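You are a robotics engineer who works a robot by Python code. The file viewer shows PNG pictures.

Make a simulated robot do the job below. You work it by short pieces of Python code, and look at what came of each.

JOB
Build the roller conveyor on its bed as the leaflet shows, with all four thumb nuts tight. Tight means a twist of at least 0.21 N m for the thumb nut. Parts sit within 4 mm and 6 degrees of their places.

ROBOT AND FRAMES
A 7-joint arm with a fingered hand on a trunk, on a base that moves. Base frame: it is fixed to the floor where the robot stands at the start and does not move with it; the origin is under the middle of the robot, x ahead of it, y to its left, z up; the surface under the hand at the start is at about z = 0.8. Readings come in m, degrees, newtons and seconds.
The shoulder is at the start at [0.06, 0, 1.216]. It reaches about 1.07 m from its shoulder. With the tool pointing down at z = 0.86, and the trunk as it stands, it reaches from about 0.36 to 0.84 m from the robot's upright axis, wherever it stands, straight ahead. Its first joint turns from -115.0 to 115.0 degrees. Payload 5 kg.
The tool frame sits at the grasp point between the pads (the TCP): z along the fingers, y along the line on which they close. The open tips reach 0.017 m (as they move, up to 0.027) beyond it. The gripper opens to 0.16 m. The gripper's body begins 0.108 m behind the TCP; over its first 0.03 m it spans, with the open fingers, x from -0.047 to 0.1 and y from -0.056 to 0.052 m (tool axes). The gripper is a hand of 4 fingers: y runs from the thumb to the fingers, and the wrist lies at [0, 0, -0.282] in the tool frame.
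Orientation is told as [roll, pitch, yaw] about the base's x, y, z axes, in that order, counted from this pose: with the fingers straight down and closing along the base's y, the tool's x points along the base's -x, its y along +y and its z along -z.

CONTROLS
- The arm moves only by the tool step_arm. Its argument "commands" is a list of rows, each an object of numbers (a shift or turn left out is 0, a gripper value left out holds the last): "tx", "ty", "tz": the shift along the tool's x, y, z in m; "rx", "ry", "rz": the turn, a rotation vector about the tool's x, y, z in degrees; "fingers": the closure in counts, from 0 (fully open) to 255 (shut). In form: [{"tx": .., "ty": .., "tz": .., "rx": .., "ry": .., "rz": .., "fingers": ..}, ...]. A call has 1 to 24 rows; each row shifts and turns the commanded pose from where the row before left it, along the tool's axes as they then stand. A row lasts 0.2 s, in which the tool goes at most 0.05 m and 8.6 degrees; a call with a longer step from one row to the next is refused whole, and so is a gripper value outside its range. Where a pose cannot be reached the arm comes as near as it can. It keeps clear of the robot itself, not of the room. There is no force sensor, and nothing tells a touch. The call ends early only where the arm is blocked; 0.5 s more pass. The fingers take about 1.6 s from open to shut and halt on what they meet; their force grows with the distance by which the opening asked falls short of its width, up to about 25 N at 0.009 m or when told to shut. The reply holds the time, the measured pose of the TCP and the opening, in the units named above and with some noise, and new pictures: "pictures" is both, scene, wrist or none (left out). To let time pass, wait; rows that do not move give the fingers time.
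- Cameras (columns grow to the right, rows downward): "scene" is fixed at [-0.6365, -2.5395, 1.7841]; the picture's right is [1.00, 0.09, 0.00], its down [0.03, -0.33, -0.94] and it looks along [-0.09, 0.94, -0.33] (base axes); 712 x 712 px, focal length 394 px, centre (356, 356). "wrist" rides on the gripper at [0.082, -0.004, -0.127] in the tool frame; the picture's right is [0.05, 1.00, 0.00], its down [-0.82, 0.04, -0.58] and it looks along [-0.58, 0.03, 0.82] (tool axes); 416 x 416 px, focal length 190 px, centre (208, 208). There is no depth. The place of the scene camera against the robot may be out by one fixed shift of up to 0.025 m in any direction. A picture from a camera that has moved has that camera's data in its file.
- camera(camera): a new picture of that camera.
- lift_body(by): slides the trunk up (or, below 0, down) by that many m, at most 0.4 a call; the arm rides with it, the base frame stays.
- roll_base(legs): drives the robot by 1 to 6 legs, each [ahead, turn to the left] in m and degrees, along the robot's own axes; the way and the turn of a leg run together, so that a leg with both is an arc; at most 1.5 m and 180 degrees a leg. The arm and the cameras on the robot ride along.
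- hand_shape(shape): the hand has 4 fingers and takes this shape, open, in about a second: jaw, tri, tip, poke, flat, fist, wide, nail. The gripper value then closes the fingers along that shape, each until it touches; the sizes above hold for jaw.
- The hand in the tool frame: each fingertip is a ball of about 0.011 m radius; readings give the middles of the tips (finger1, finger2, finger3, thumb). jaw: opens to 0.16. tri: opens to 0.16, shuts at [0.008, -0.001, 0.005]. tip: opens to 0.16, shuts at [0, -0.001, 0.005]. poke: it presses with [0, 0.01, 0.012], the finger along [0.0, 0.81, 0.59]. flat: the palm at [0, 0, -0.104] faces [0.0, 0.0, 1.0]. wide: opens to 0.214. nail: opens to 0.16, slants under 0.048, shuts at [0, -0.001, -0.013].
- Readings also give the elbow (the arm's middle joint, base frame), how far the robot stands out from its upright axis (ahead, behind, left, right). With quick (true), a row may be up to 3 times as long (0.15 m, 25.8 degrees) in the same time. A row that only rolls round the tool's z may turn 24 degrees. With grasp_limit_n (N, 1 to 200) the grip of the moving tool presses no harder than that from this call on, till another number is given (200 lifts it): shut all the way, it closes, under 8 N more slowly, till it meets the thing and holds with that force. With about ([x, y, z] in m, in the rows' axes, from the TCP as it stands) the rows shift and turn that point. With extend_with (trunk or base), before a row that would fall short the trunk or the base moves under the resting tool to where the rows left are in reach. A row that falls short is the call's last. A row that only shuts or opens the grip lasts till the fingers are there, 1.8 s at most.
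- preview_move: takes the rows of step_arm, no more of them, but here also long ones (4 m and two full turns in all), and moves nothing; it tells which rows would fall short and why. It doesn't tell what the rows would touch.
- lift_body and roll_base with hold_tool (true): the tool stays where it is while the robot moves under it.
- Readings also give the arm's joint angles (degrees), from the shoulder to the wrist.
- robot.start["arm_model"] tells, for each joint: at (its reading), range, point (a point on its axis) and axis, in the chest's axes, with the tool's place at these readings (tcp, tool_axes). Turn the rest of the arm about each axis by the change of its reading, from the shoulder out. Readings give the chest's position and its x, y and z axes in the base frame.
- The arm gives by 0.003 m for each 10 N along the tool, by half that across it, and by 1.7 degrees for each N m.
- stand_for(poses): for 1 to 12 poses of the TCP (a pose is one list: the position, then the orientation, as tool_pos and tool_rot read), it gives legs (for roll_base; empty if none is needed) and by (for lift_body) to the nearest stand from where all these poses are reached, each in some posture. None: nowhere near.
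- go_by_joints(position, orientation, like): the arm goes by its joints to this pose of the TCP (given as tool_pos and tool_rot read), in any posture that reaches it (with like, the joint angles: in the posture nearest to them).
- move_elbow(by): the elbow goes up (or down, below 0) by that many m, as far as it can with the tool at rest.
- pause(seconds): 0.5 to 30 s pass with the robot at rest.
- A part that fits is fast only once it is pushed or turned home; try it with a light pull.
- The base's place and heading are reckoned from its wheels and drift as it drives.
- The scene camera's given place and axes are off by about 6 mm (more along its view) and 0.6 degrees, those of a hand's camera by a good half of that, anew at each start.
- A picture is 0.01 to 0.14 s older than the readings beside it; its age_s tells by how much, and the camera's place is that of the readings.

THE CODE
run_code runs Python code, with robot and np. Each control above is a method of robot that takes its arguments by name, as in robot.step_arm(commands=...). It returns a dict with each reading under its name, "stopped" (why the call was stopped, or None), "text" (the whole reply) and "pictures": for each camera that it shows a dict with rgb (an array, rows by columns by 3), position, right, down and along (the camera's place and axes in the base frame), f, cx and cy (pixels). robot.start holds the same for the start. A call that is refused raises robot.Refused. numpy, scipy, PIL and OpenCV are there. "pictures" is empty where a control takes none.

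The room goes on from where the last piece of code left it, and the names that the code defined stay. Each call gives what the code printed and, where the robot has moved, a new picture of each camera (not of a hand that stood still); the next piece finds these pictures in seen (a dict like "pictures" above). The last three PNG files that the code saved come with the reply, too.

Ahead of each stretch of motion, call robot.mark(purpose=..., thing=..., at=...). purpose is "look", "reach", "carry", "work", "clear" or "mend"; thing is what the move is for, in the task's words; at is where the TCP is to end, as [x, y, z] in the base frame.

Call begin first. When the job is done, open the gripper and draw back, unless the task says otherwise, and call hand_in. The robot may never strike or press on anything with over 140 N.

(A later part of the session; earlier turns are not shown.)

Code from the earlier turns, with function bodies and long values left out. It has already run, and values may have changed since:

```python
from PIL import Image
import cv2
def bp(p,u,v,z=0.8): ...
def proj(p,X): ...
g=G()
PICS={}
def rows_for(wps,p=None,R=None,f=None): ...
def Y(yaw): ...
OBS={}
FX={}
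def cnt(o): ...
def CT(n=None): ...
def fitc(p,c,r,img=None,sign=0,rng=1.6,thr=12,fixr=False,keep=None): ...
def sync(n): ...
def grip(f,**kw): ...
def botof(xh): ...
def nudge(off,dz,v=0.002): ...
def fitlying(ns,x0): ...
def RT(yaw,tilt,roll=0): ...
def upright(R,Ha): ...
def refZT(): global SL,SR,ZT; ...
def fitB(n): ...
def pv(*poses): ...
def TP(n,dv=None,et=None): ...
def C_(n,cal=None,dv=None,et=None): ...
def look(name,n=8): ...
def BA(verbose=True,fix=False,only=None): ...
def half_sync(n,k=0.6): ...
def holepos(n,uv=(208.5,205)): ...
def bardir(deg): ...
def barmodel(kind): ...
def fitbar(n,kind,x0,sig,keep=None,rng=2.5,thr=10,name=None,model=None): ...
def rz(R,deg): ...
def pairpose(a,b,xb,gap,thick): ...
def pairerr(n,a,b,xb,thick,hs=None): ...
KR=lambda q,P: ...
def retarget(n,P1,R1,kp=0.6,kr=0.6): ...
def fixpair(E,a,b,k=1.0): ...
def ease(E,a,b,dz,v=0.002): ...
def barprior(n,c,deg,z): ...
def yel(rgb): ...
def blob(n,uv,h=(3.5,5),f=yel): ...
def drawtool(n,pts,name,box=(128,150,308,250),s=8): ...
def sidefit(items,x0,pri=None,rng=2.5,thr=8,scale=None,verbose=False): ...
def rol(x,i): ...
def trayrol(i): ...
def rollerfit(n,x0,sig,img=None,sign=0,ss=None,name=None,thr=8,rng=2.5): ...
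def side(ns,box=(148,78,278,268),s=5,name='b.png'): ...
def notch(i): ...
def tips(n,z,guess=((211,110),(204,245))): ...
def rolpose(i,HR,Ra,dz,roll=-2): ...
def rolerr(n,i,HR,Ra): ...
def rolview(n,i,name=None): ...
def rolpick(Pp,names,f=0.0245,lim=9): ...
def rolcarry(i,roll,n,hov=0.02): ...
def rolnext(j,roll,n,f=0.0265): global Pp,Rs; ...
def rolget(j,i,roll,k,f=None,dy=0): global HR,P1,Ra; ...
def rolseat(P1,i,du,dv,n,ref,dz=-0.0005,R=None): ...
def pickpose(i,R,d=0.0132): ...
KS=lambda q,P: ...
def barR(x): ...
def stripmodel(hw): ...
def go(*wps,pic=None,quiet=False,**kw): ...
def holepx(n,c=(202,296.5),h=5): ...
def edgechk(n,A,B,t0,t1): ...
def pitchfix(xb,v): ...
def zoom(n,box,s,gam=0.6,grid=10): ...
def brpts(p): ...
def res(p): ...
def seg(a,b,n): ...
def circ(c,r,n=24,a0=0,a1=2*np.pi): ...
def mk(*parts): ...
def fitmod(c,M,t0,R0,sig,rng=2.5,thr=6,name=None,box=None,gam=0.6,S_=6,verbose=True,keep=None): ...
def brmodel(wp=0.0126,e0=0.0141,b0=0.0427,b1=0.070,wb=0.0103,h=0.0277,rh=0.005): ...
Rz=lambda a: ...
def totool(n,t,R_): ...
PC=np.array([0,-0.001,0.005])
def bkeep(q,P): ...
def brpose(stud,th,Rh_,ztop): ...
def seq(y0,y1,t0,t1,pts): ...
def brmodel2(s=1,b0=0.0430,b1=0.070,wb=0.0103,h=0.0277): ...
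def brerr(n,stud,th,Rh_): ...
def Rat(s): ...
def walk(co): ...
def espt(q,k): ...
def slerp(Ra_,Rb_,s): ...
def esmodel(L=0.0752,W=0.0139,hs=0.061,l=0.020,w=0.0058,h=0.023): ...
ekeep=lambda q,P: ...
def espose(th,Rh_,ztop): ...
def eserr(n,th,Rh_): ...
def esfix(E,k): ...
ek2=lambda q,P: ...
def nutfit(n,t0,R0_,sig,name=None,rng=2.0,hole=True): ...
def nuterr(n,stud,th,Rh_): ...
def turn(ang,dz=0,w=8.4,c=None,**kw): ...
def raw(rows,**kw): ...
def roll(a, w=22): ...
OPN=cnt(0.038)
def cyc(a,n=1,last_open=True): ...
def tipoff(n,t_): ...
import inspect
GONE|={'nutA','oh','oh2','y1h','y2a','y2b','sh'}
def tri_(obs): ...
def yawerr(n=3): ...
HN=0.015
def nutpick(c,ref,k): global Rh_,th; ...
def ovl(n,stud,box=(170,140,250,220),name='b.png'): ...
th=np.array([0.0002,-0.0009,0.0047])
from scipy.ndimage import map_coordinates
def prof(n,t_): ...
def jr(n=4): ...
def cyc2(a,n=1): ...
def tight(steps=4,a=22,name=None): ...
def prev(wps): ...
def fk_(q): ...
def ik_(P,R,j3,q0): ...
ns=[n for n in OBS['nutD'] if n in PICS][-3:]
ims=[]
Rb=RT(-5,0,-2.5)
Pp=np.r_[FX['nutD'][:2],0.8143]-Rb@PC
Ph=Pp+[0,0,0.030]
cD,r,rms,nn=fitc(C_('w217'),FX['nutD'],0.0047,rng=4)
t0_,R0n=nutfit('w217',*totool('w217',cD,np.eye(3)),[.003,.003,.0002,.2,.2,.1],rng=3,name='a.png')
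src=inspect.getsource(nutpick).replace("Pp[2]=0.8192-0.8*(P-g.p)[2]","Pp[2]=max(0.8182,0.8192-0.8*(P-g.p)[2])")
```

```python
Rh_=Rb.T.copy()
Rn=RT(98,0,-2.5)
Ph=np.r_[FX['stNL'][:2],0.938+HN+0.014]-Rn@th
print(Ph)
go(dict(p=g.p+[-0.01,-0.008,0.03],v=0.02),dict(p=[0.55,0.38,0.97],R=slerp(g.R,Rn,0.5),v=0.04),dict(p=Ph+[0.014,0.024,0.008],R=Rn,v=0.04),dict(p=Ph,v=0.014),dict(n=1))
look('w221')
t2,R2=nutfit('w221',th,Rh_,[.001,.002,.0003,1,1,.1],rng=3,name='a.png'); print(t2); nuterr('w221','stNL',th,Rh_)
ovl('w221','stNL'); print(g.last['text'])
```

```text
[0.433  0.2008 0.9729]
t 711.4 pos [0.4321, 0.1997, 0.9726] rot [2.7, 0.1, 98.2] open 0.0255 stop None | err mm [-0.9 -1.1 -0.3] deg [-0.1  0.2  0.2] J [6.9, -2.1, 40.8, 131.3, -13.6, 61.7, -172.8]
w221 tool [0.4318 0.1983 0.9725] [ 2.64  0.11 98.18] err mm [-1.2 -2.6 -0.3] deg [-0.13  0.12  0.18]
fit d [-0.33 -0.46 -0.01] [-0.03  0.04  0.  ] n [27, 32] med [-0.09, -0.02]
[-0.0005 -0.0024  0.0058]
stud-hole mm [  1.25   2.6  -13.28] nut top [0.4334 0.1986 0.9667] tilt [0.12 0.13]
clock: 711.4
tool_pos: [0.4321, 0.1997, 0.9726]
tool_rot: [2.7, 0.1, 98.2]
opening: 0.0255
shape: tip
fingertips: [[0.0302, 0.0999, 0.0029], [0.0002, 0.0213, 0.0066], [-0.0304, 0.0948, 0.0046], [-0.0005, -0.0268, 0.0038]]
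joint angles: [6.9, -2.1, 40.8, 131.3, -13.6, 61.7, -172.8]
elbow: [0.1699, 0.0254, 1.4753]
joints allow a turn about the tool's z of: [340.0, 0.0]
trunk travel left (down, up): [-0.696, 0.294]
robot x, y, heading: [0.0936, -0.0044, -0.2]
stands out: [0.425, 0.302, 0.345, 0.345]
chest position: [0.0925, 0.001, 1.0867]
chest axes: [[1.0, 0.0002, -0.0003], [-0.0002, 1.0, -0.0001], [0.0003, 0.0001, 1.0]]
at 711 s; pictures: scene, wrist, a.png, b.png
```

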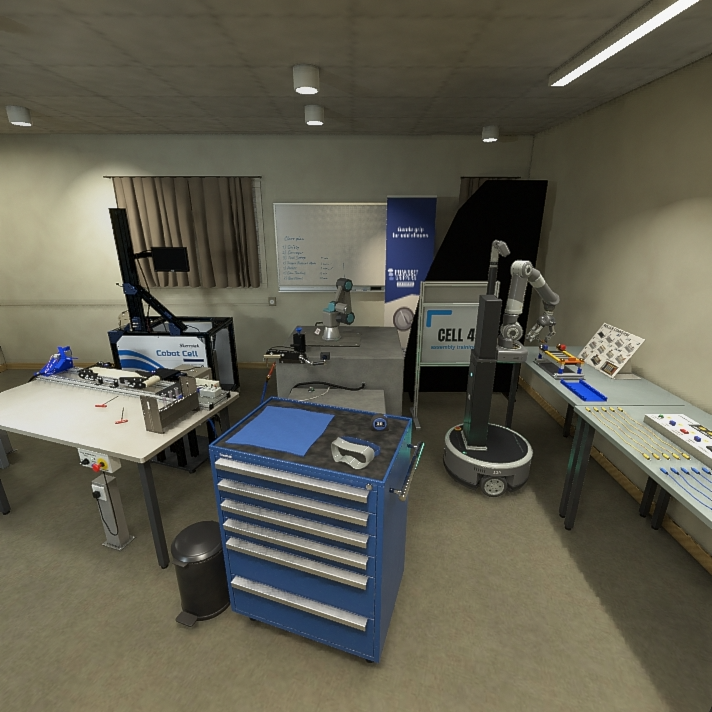

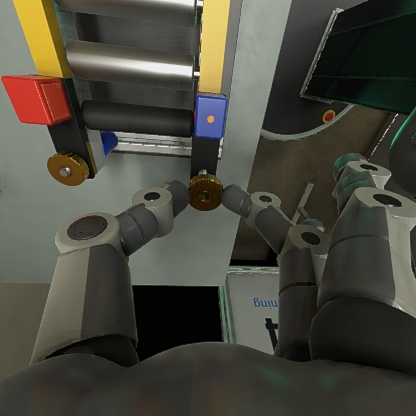

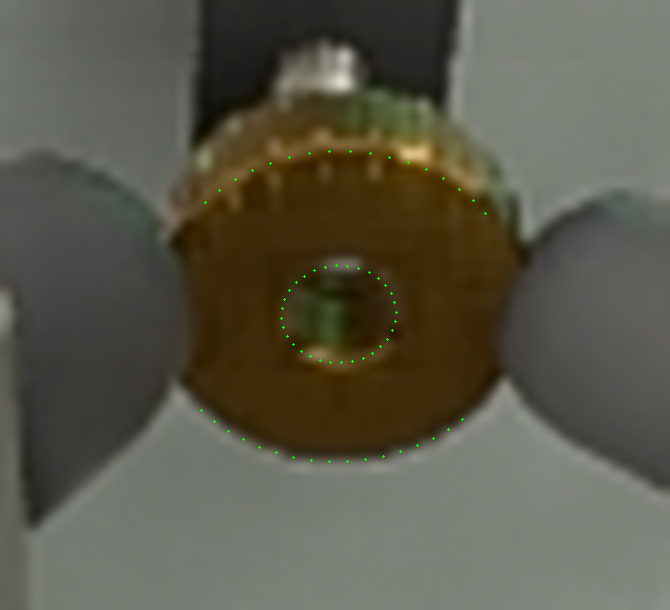

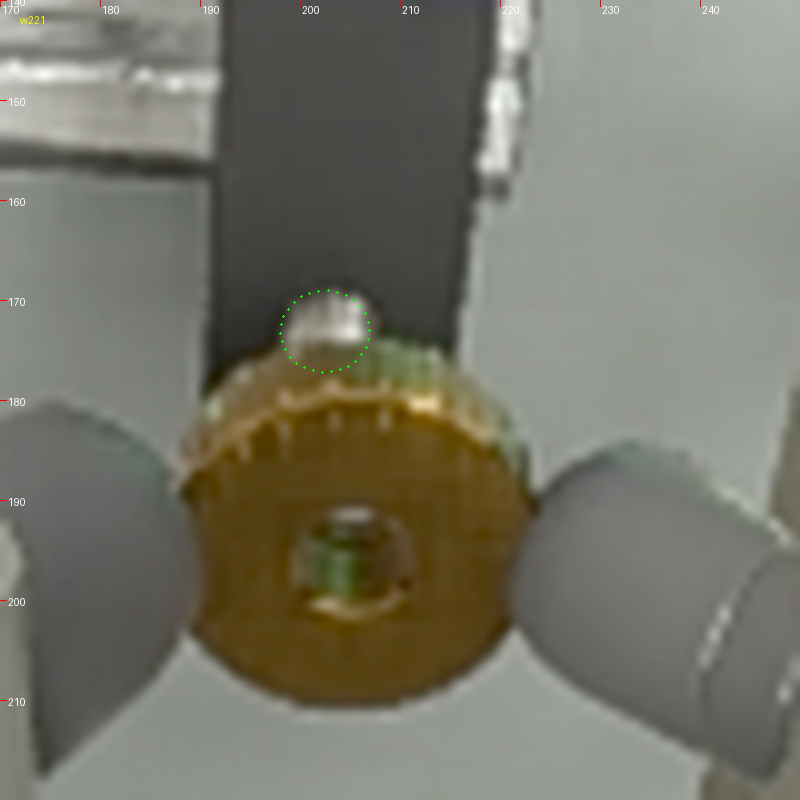

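```python
th=t2.copy()
w=turn(-2,0)[0]; w['p']=w['p']+[0.0006,0.0017,-0.0112]; w['v']=0.005
go(w,dict(n=1))
look('w222')
t2,R2=nutfit('w222',th,Rh_,[.001,.002,.0003,1,1,.1],rng=3,name='a.png'); print(t2); e=nuterr('w222','stNL',th,Rh_)
ovl('w222','stNL')
for uv in [(191.3,157.5),(217.3,160)]:
    X=bp(C_('w221'),*uv,0.9185); print(proj(C_('w222'),X))
```

```text
t 712.4 pos [0.4322, 0.2025, 0.9632] rot [2.8, -0.3, 96.1] open 0.0255 stop None | err mm [-1.4 -0.1  1.5] deg [0.3 0.3 0.1] J [6.8, -0.9, 41.1, 132.0, -13.2, 59.6, -169.6]
w222 tool [0.431  0.201  0.9629] [ 2.75 -0.33 96.16] err mm [-2.6 -1.6  1.2] deg [0.3  0.28 0.16]
fit d [ 0.18  0.42 -0.02] [ 0.13 -0.34 -0.  ] n [30, 34] med [0.54, 0.01]
[-0.0003 -0.0019  0.0058]
stud-hole mm [ 1.68 -0.61 -3.66] nut top [0.433  0.2017 0.957 ] tilt [ 0.28 -0.3 ]
[189.7858 158.5829]
[217.3266 160.2583]
at 712 s; pictures: scene, wrist, a.png, b.png
```

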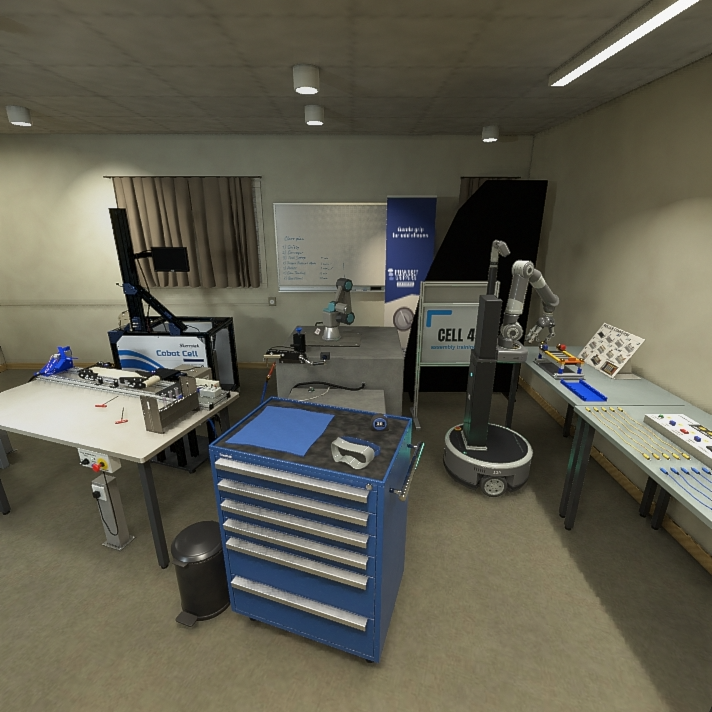

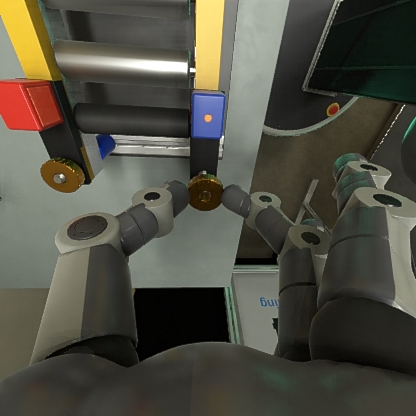

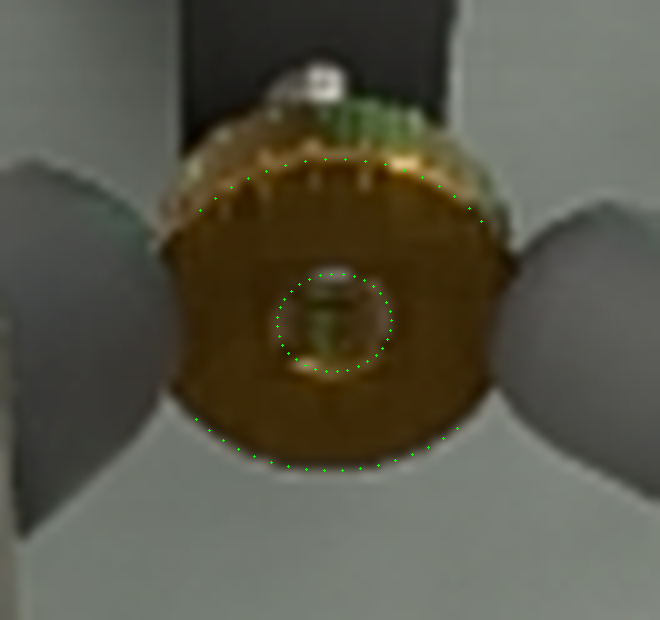

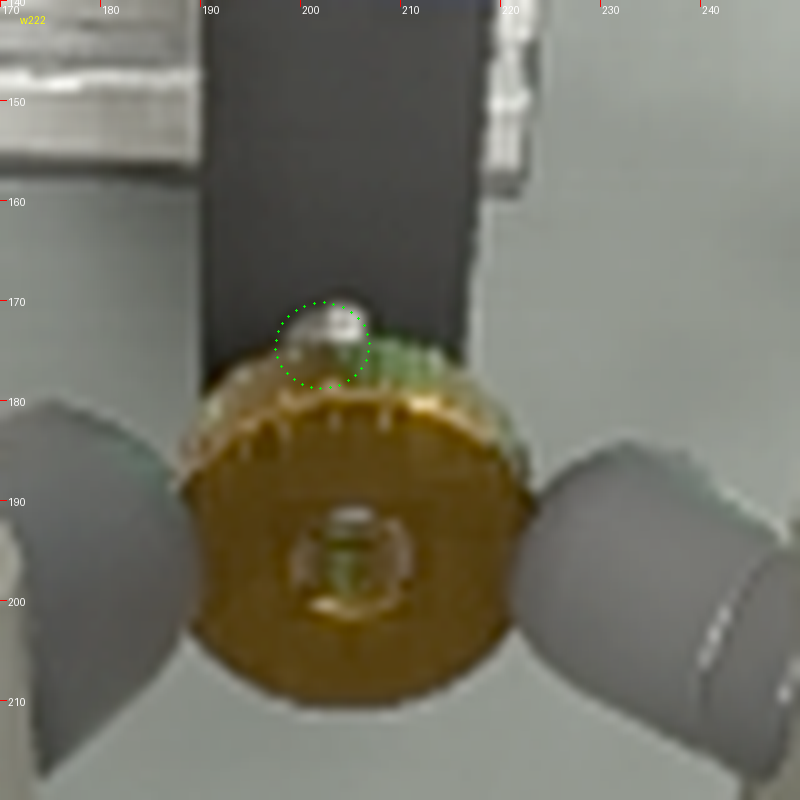

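```python
th=(th+t2)/2
go(dict(p=g.p+[0.0011,-0.0009,-0.0026],v=0.002),dict(n=1))
look('w223'); e=nuterr('w223','stNL',th,Rh_)
ovl('w223','stNL')
for uv in [(191.3,157.5),(217.3,160)]:
    X=bp(C_('w221'),*uv,0.9185); print(proj(C_('w223'),X))
```

```text
t 713.0 pos [0.4334, 0.2021, 0.9597] rot [2.8, -0.3, 96.1] open 0.0255 stop None | err mm [-1.3  0.4  0.6] deg [0.3 0.3 0.1] J [6.9, -0.4, 41.0, 132.1, -13.5, 59.0, -169.3]
w223 tool [0.4329 0.2006 0.96  ] [ 2.78 -0.29 96.09] err mm [-1.8 -1.1  0.9] deg [0.26 0.31 0.09]
stud-hole mm [-0.04 -0.08 -0.74] nut top [0.4347 0.2012 0.9541] tilt [ 0.31 -0.26]
[191.7099 160.5717]
[219.5282 162.2062]
at 713 s; pictures: scene, wrist, b.png
```

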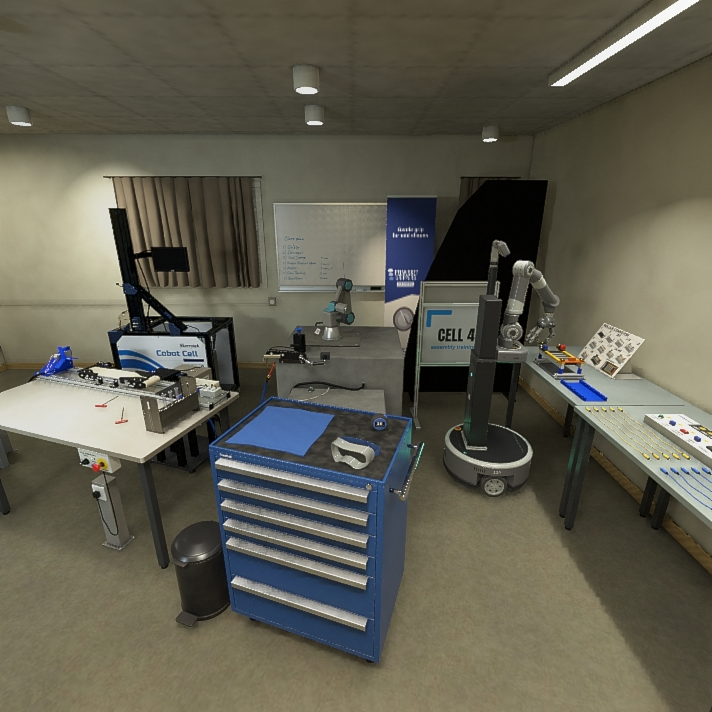

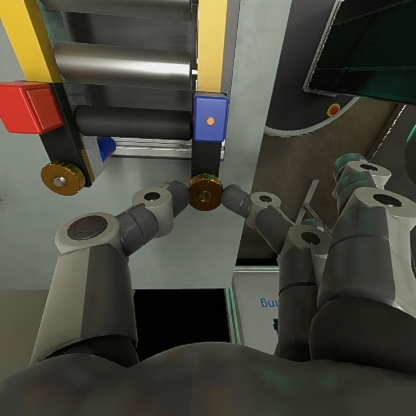

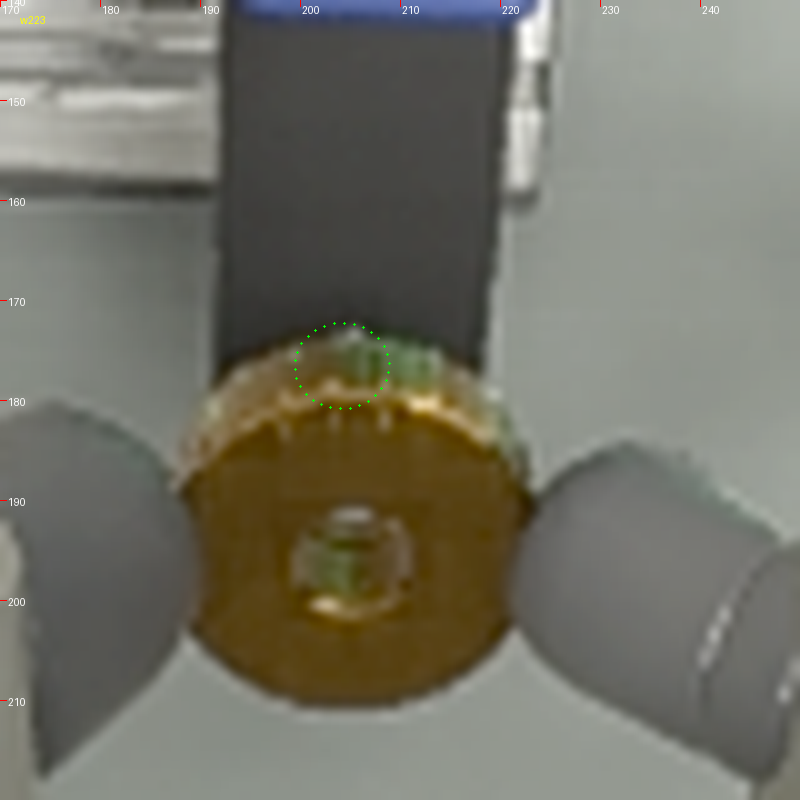

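```python
go(dict(p=g.p+[-0.0003,-0.0003,-0.0075],v=0.0015),dict(n=1))
look('w224')
t2,R2=nutfit('w224',th,Rh_,[.001,.002,.0003,2,2,.1],rng=3,name='a.png',hole=False); print(t2); e=nuterr('w224','stNL',th,Rh_)
side(['w223','w224'],(175,165,240,220),10)
```

```text
t 714.5 pos [0.4336, 0.2002, 0.9553] rot [2.8, -0.2, 96.0] open 0.0261 stop None | err mm [-0.8 -1.2  3.7] deg [0.2 0.3 0. ] J [6.7, 0.2, 41.0, 132.4, -13.7, 58.1, -168.5]
w224 tool [0.4325 0.1992 0.9552] [ 2.75 -0.27 96.09] err mm [-1.8 -2.2  3.6] deg [0.24 0.27 0.09]
fit d [-0.38  0.4  -0.08] [-0.41 -2.64 -0.  ] n [0, 31] med [None, 0.1]
[-0.0007 -0.0018  0.0057]
stud-hole mm [0.34 1.29 4.04] nut top [0.4343 0.1998 0.9493] tilt [ 0.27 -0.24]
at 715 s; pictures: scene, wrist, a.png, b.png
```

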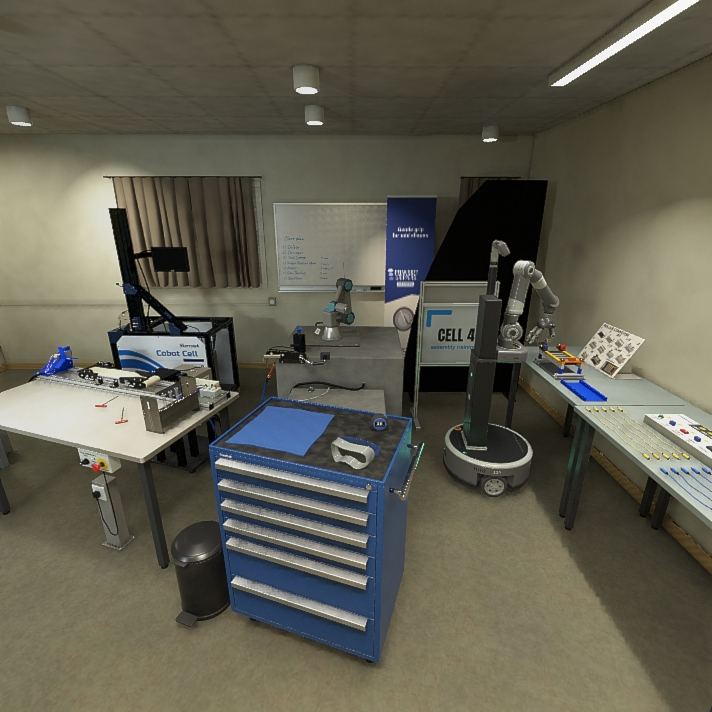

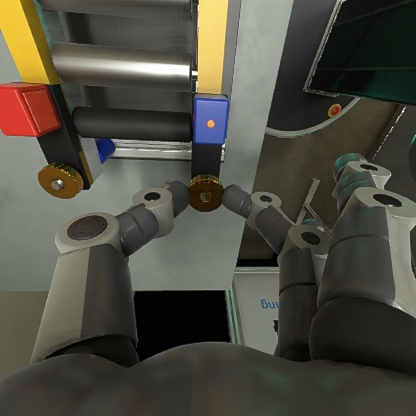

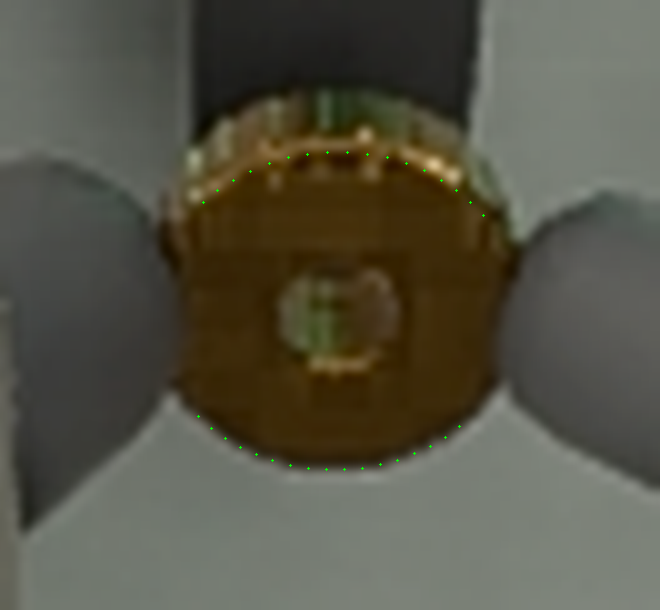

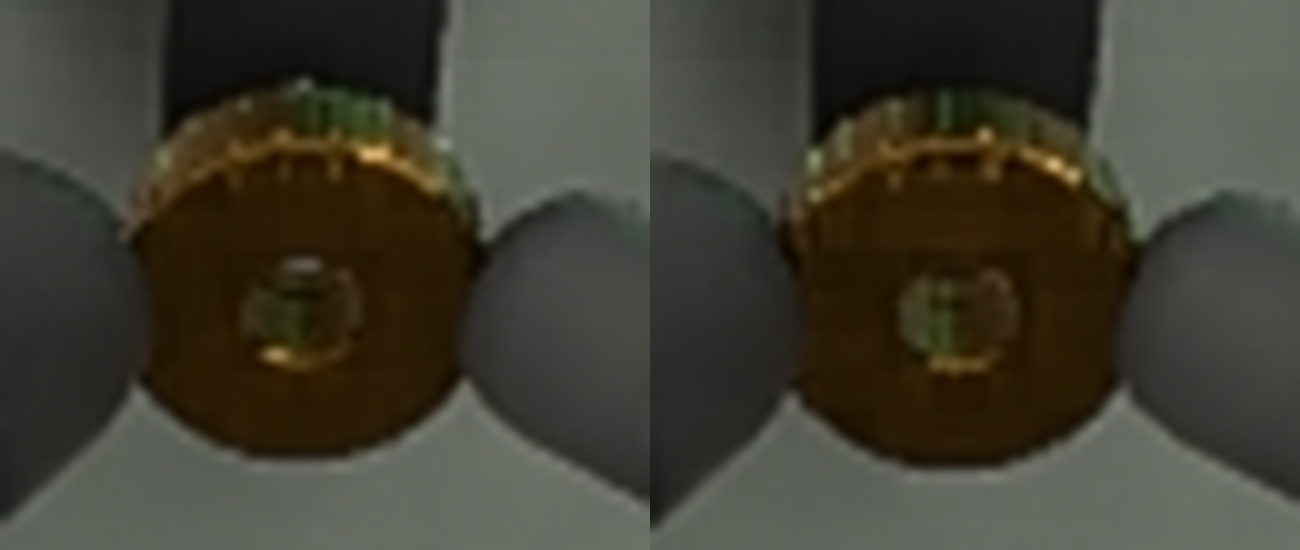

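```python
go(dict(p=g.p+[0.0001,0.0013,0]),dict(p=g.p+[0.0001,0.0013,-0.0015]),dict(n=1))
look('w225')
t2,R2=nutfit('w225',th,Rh_,[.001,.002,.0003,2,2,.1],rng=3,name='a.png',hole=False); print(t2); e=nuterr('w225','stNL',th,Rh_)
side(['w224','w225'],(175,165,240,220),10)
```

```text
t 715.2 pos [0.4335, 0.201, 0.9544] rot [2.6, -0.3, 96.2] open 0.0264 stop None | err mm [-1.  -1.7  4.3] deg [0.3 0.1 0.2] J [6.6, 0.5, 41.1, 132.4, -13.9, 57.8, -168.2]
w225 tool [0.4322 0.1991 0.9544] [ 2.63 -0.33 96.2 ] err mm [-2.3 -3.6  4.3] deg [0.32 0.16 0.2 ]
fit d [-0.33  0.58 -0.13] [ 0.21 -4.19 -0.  ] n [0, 31] med [None, 0.18]
[-0.0007 -0.0016  0.0056]
stud-hole mm [0.61 1.36 4.86] nut top [0.434  0.1997 0.9485] tilt [ 0.16 -0.32]
at 715 s; pictures: scene, wrist, a.png, b.png
```

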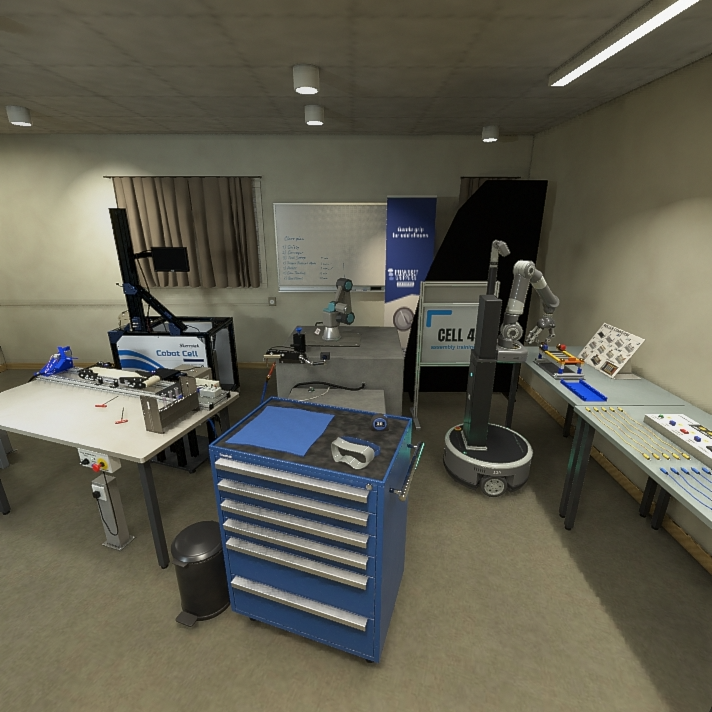

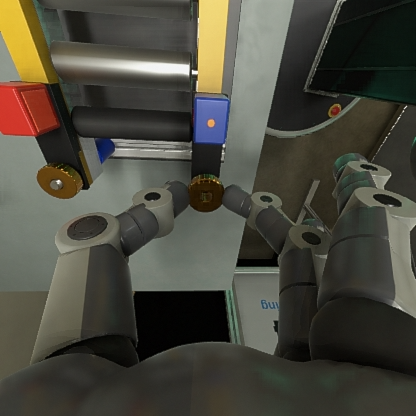

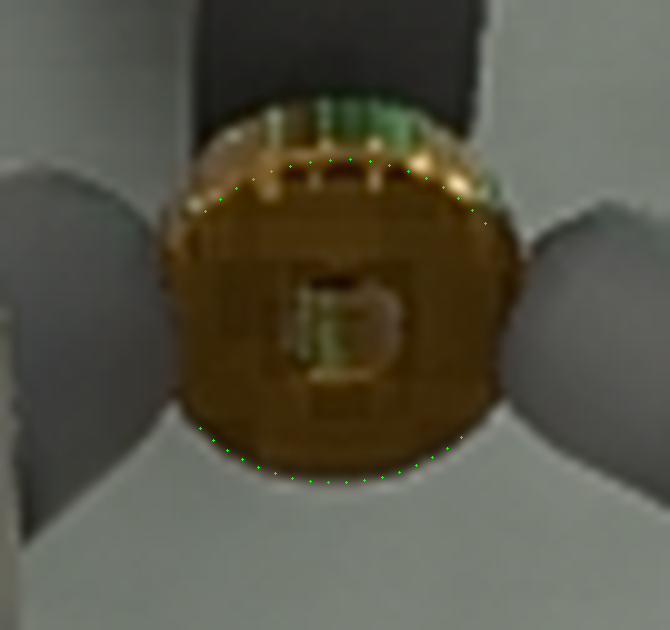

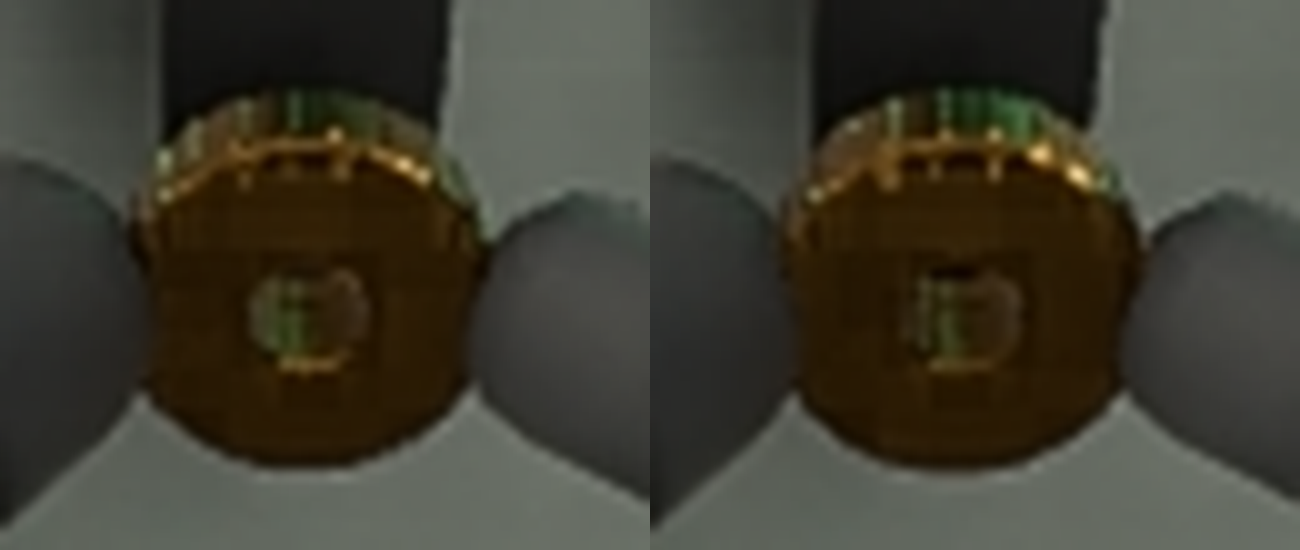

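```python
w=turn(-4,0)[0]; w['p']=w['p']+[0.0003,0.0016,0.0005]
go(w,dict(n=1))
look('w226')
t2,R2=nutfit('w226',th,Rh_,[.001,.002,.0003,2,2,.1],rng=3,name='a.png',hole=False); print(t2); e=nuterr('w226','stNL',th,Rh_)
side(['w225','w226'],(175,165,240,220),10)
```

```text
t 716.2 pos [0.4331, 0.2032, 0.9523] rot [2.6, -0.2, 92.3] open 0.0264 stop None | err mm [-1.6 -1.2  1.7] deg [0.2 0.1 0.3] J [6.4, 0.8, 41.1, 132.6, -13.8, 57.1, -163.8]
w226 tool [0.4333 0.202  0.9524] [ 2.59 -0.3  92.26] err mm [-1.4 -2.4  1.9] deg [0.3  0.1  0.26]
fit d [ 0.06  0.65 -0.03] [ 1.13 -1.47 -0.  ] n [0, 33] med [None, 0.05]
[-0.0003 -0.0015  0.0057]
stud-hole mm [-0.53 -1.38  6.8 ] nut top [0.4352 0.2025 0.9466] tilt [ 0.1 -0.3]
at 716 s; pictures: scene, wrist, a.png, b.png
```

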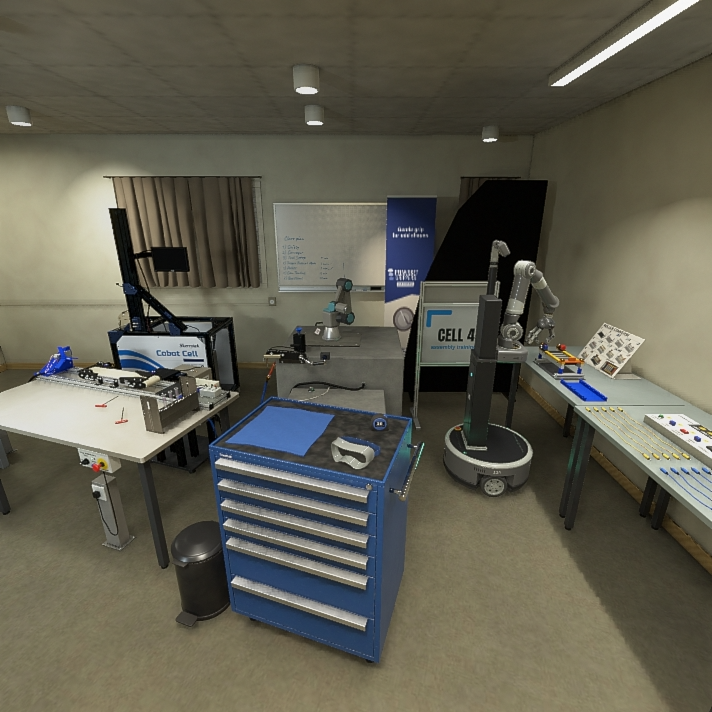

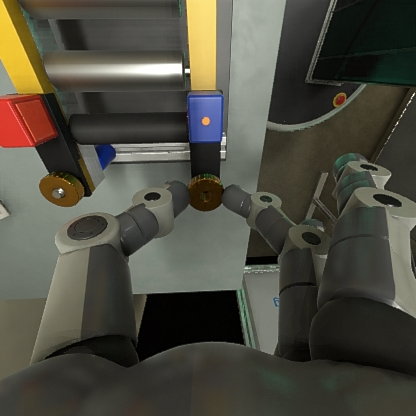

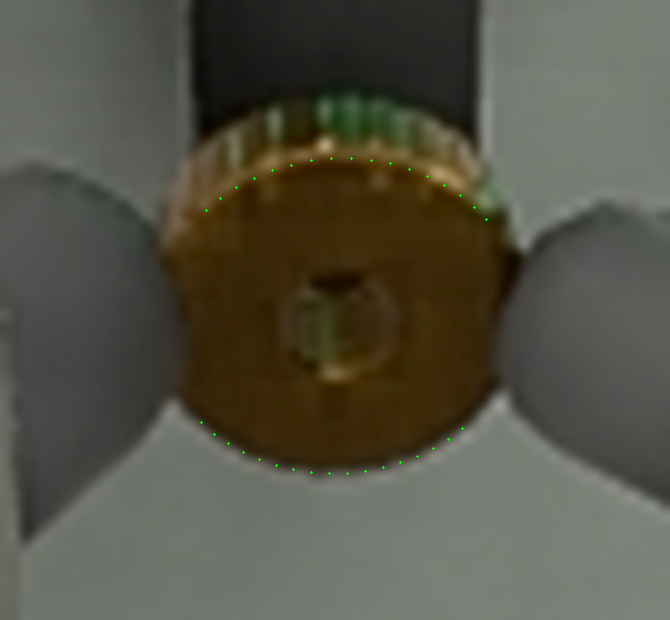

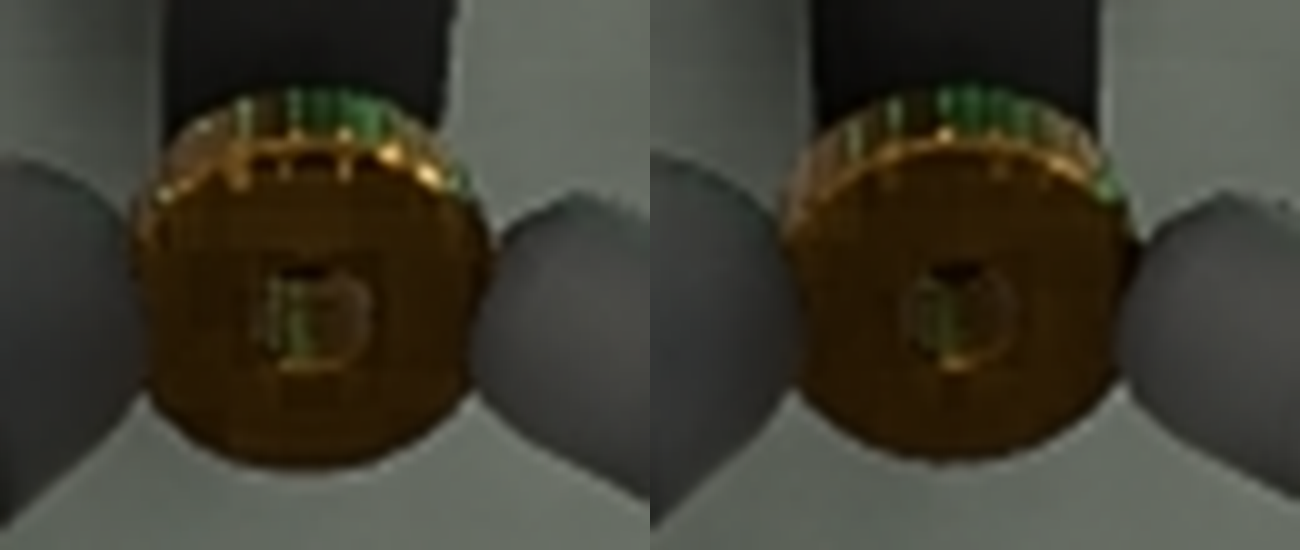

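```python
wp=turn(-12,-0.0064,w=2.5)
for i,w in enumerate(wp): w['p']=w['p']+np.array([-0.0002,-0.0005,0])*(i+1)/len(wp)
go(*wp,dict(n=1))
look('w227')
t2,R2=nutfit('w227',th,Rh_,[.001,.002,.0003,2,2,.1],rng=3,name='a.png',hole=False); print(t2); e=nuterr('w227','stNL',th,Rh_)
side(['w226','w227'],(175,165,240,220),10)
```

```text
t 717.7 pos [0.4351, 0.2034, 0.9448] rot [2.7, -0.2, 80.2] open 0.0264 stop None | err mm [ 0.6 -0.9  0.6] deg [0.2 0.2 0.2] J [6.1, 1.6, 40.6, 133.0, -13.4, 55.5, -151.3]
w227 tool [0.434  0.2021 0.9447] [ 2.74 -0.26 80.19] err mm [-0.5 -2.3  0.6] deg [0.3  0.2  0.19]
fit d [-0.01  0.64 -0.04] [ 1.17 -1.76 -0.  ] n [0, 31] med [None, 0.03]
[-0.0004 -0.0015  0.0057]
stud-hole mm [-1.26 -1.03 14.49] nut top [0.4359 0.2021 0.9389] tilt [ 0.2 -0.3]
at 718 s; pictures: scene, wrist, a.png, b.png
```

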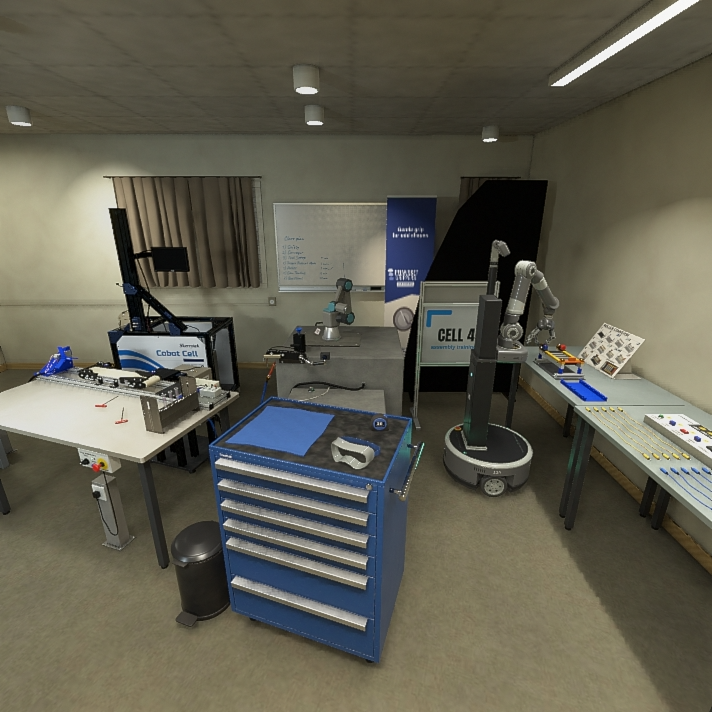

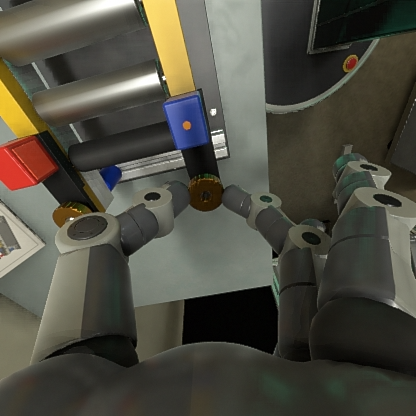

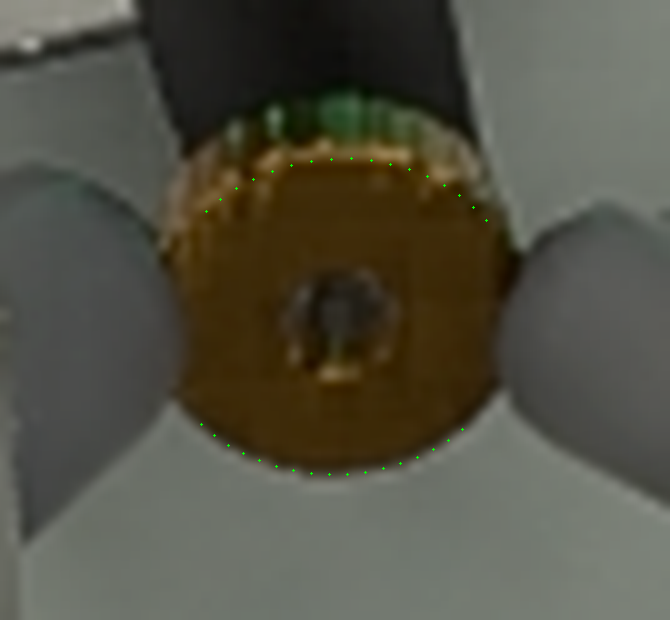

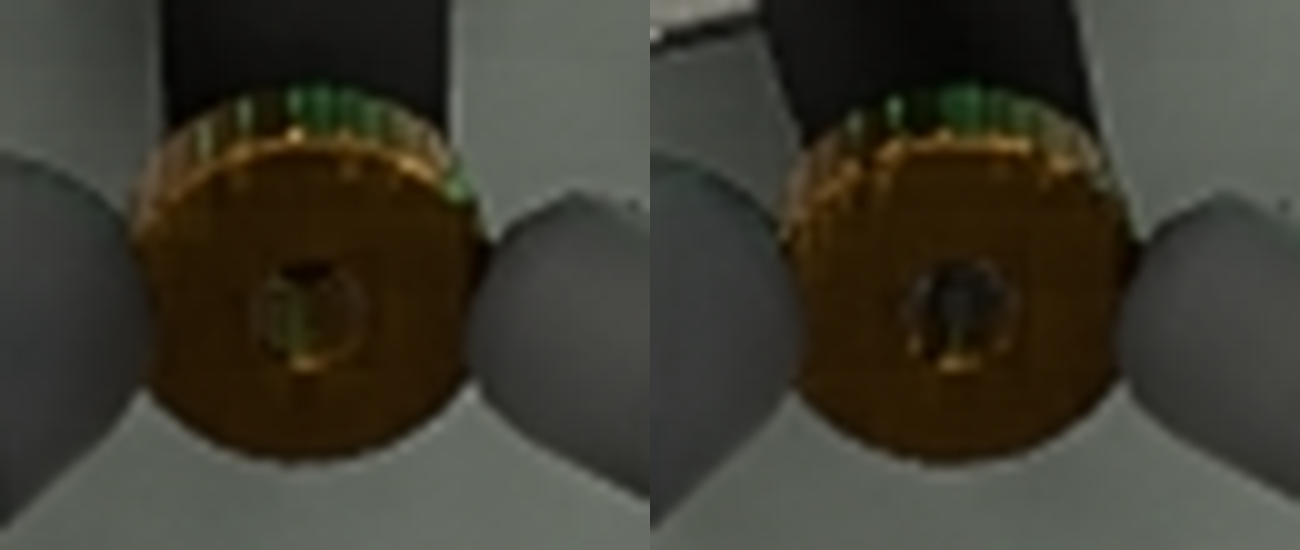

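```python
robot.mark(purpose='work',thing='thumb nut',at=[0.4346,0.2012,0.938])
th=np.array([-0.0004,-0.0017,0.0057])
go(*turn(-39,-0.0012),dict(n=1))
grip(OPN); look('w228',n=16)
t3,R3=nutfit('w228',th,Rh_,[.002,.002,.001,1,1,.1],rng=3,hole=False,name='a.png'); print(t3,TP('w228')[0]+TP('w228')[1]@t3)
Image.fromarray(zoom('w228',(180,170,235,220),12,gam=0.45)).save('b.png')
```

```text
t 719.1 pos [0.435, 0.2045, 0.9453] rot [2.5, -0.1, 41.0] open 0.0263 stop None | err mm [ 0.3 -0.8  2.3] deg [ 0.1 -0.1 -0. ] J [5.2, 0.3, 39.1, 134.3, -10.7, 53.3, -113.6]
t 720.4 pos [0.434, 0.2054, 0.9455] rot [2.8, -0.1, 41.3] open 0.0393 stop None | err mm [-0.7  0.1  2.5] deg [0.3 0.1 0.3] J [5.2, 0.3, 39.1, 134.3, -10.6, 53.4, -113.9]
[[0.0298, 0.1181, -0.0094], [-0.0007, 0.0288, 0.0058], [-0.0302, 0.113, -0.0049], [-0.0007, -0.0322, 0.0042]]
w228 tool [0.4326 0.2041 0.9453] [ 2.74 -0.15 41.3 ] err mm [-2.1 -1.2  2.3] deg [0.28 0.05 0.3 ]
fit d [ 1.32 -1.91 -1.32] [ 0.11 -0.8  -0.  ] n [0, 55] med [None, 0.11]
[ 0.0009 -0.0036  0.0044] [0.4342 0.2009 0.9407]
at 720 s; pictures: scene, wrist, a.png, b.png
```

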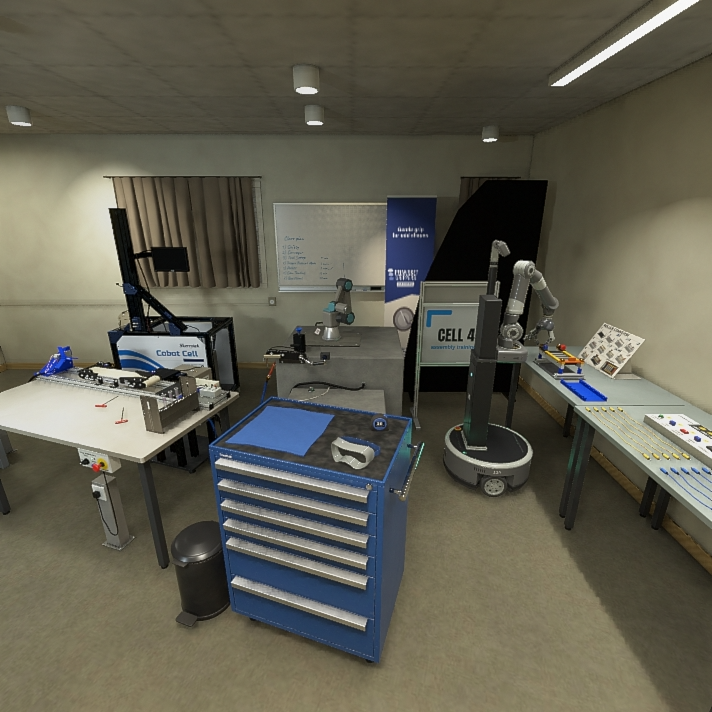

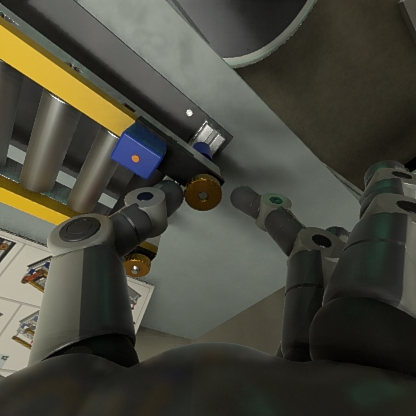

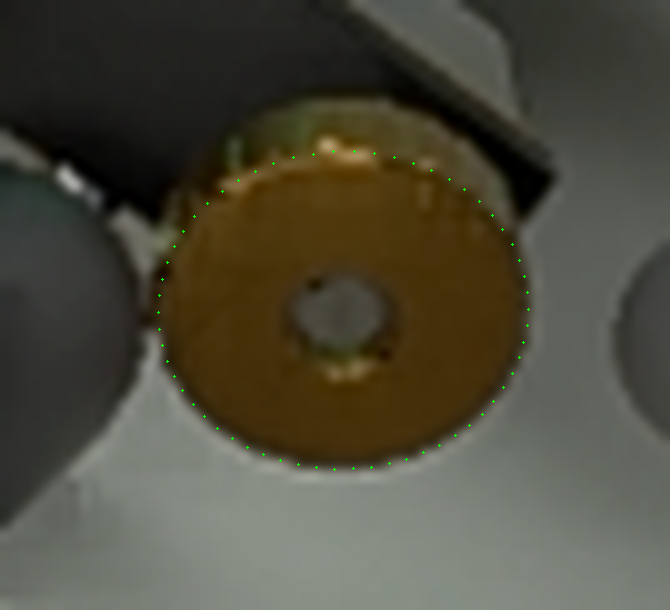

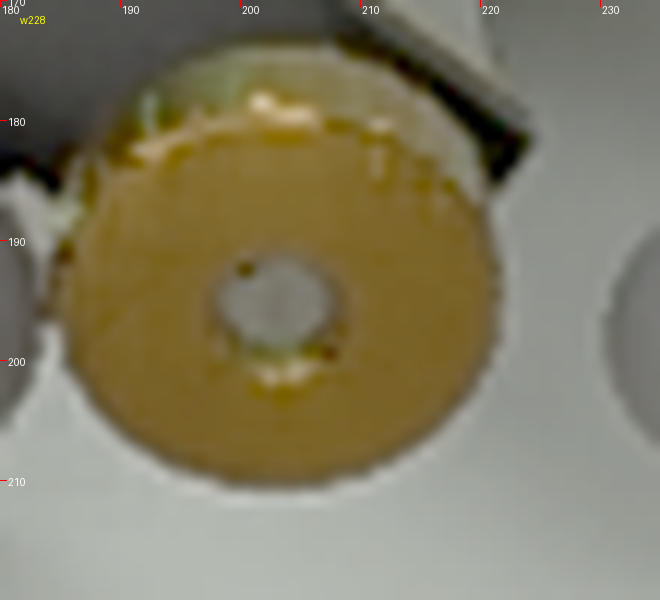

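```python
def tipv(n,t_):
    im=PICS[n]['rgb'].astype(float); q=proj(CT(n),t_); u0,v0=int(q[0])-24,int(q[1])-24; a=im[v0:v0+48,u0:u0+48]; V,U=np.mgrid[:48,:48]; U=U+u0+.5; V=V+v0+.5
    b=a[...,2]; us=np.arange(-2,2.1,0.5)+q[0]; vs=np.arange(-10,22,0.05)+q[1]
    B=np.mean([map_coordinates(b,[vs-v0-.5,np.full_like(vs,u-u0-.5)],order=1) for u in us],0); d=vs-q[1]
    def cr(lo,hi):
        k=(d>lo)&(d<hi); s=B[k]; lv=(s.max()+s.min())/2; i=np.where(np.diff(np.sign(s-lv))!=0)[0]; return d[k][i]
    return 'tip edges',cr(-8,9).round(2),'outer',cr(11,19).round(2)
print(tipv('w228',t3))
rows,p,R,f=rows_for([dict(p=[0.4358,0.2028,0.9388],R=Y(40))])
r2=cyc2(59,2); r2[4]['tz']=0.0006
raw(rows+r2)
raw(cyc2(59,3))
look('w229',n=16); t_,R_=nutfit('w229',*totool('w229',np.r_[0.4342,0.2009,0.939],np.eye(3)),[.002,.002,.002,.3,.3,.1],rng=3,hole=False); print(t_,tipoff('w229',t_),tipv('w229',t_),TP('w229')[0]+TP('w229')[1]@t_)
Image.fromarray(np.hstack([zoom(n,(180,170,235,220),12,gam=0.45) for n in('w228','w229')])).save('b.png')
```

```text
('tip edges', array([-4.25,  2.65,  4.35,  5.8 ]), 'outer', array([14.95]))
t 727.8 pos [0.4355, 0.2026, 0.9397] rot [-0.2, 0.1, 40.3] open 0.0372 stop None | err mm [-0.3 -0.2  1.5] deg [-0.2 -0.1  0.3] J [0.6, 0.8, 36.5, 134.7, -14.6, 52.1, -107.5]
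t 738.5 pos [0.4358, 0.2021, 0.9397] rot [0.2, 0.0, 40.3] open 0.0378 stop None | err mm [-0.  -0.7  1.5] deg [0.2 0.1 0.3] J [-3.5, 0.7, 32.0, 134.7, -14.1, 52.1, -108.1]
w229 tool [0.4346 0.2007 0.9402] [ 0.13  0.   40.28] err mm [-1.2 -2.1  2. ] deg [0.1  0.09 0.28]
fit d [ 0.37 -0.38 -1.59] [0.04 0.01 0.  ] n [0, 52] med [None, 0.0]
[ 0.0006  0.     -0.0004] (17.61, array([-2.55,  0.  ])) ('tip edges', array([-3.05,  3.1 ,  4.25,  5.35]), 'outer', array([15.05])) [0.4342 0.2004 0.9406]
at 738 s; pictures: scene, wrist, b.png
```

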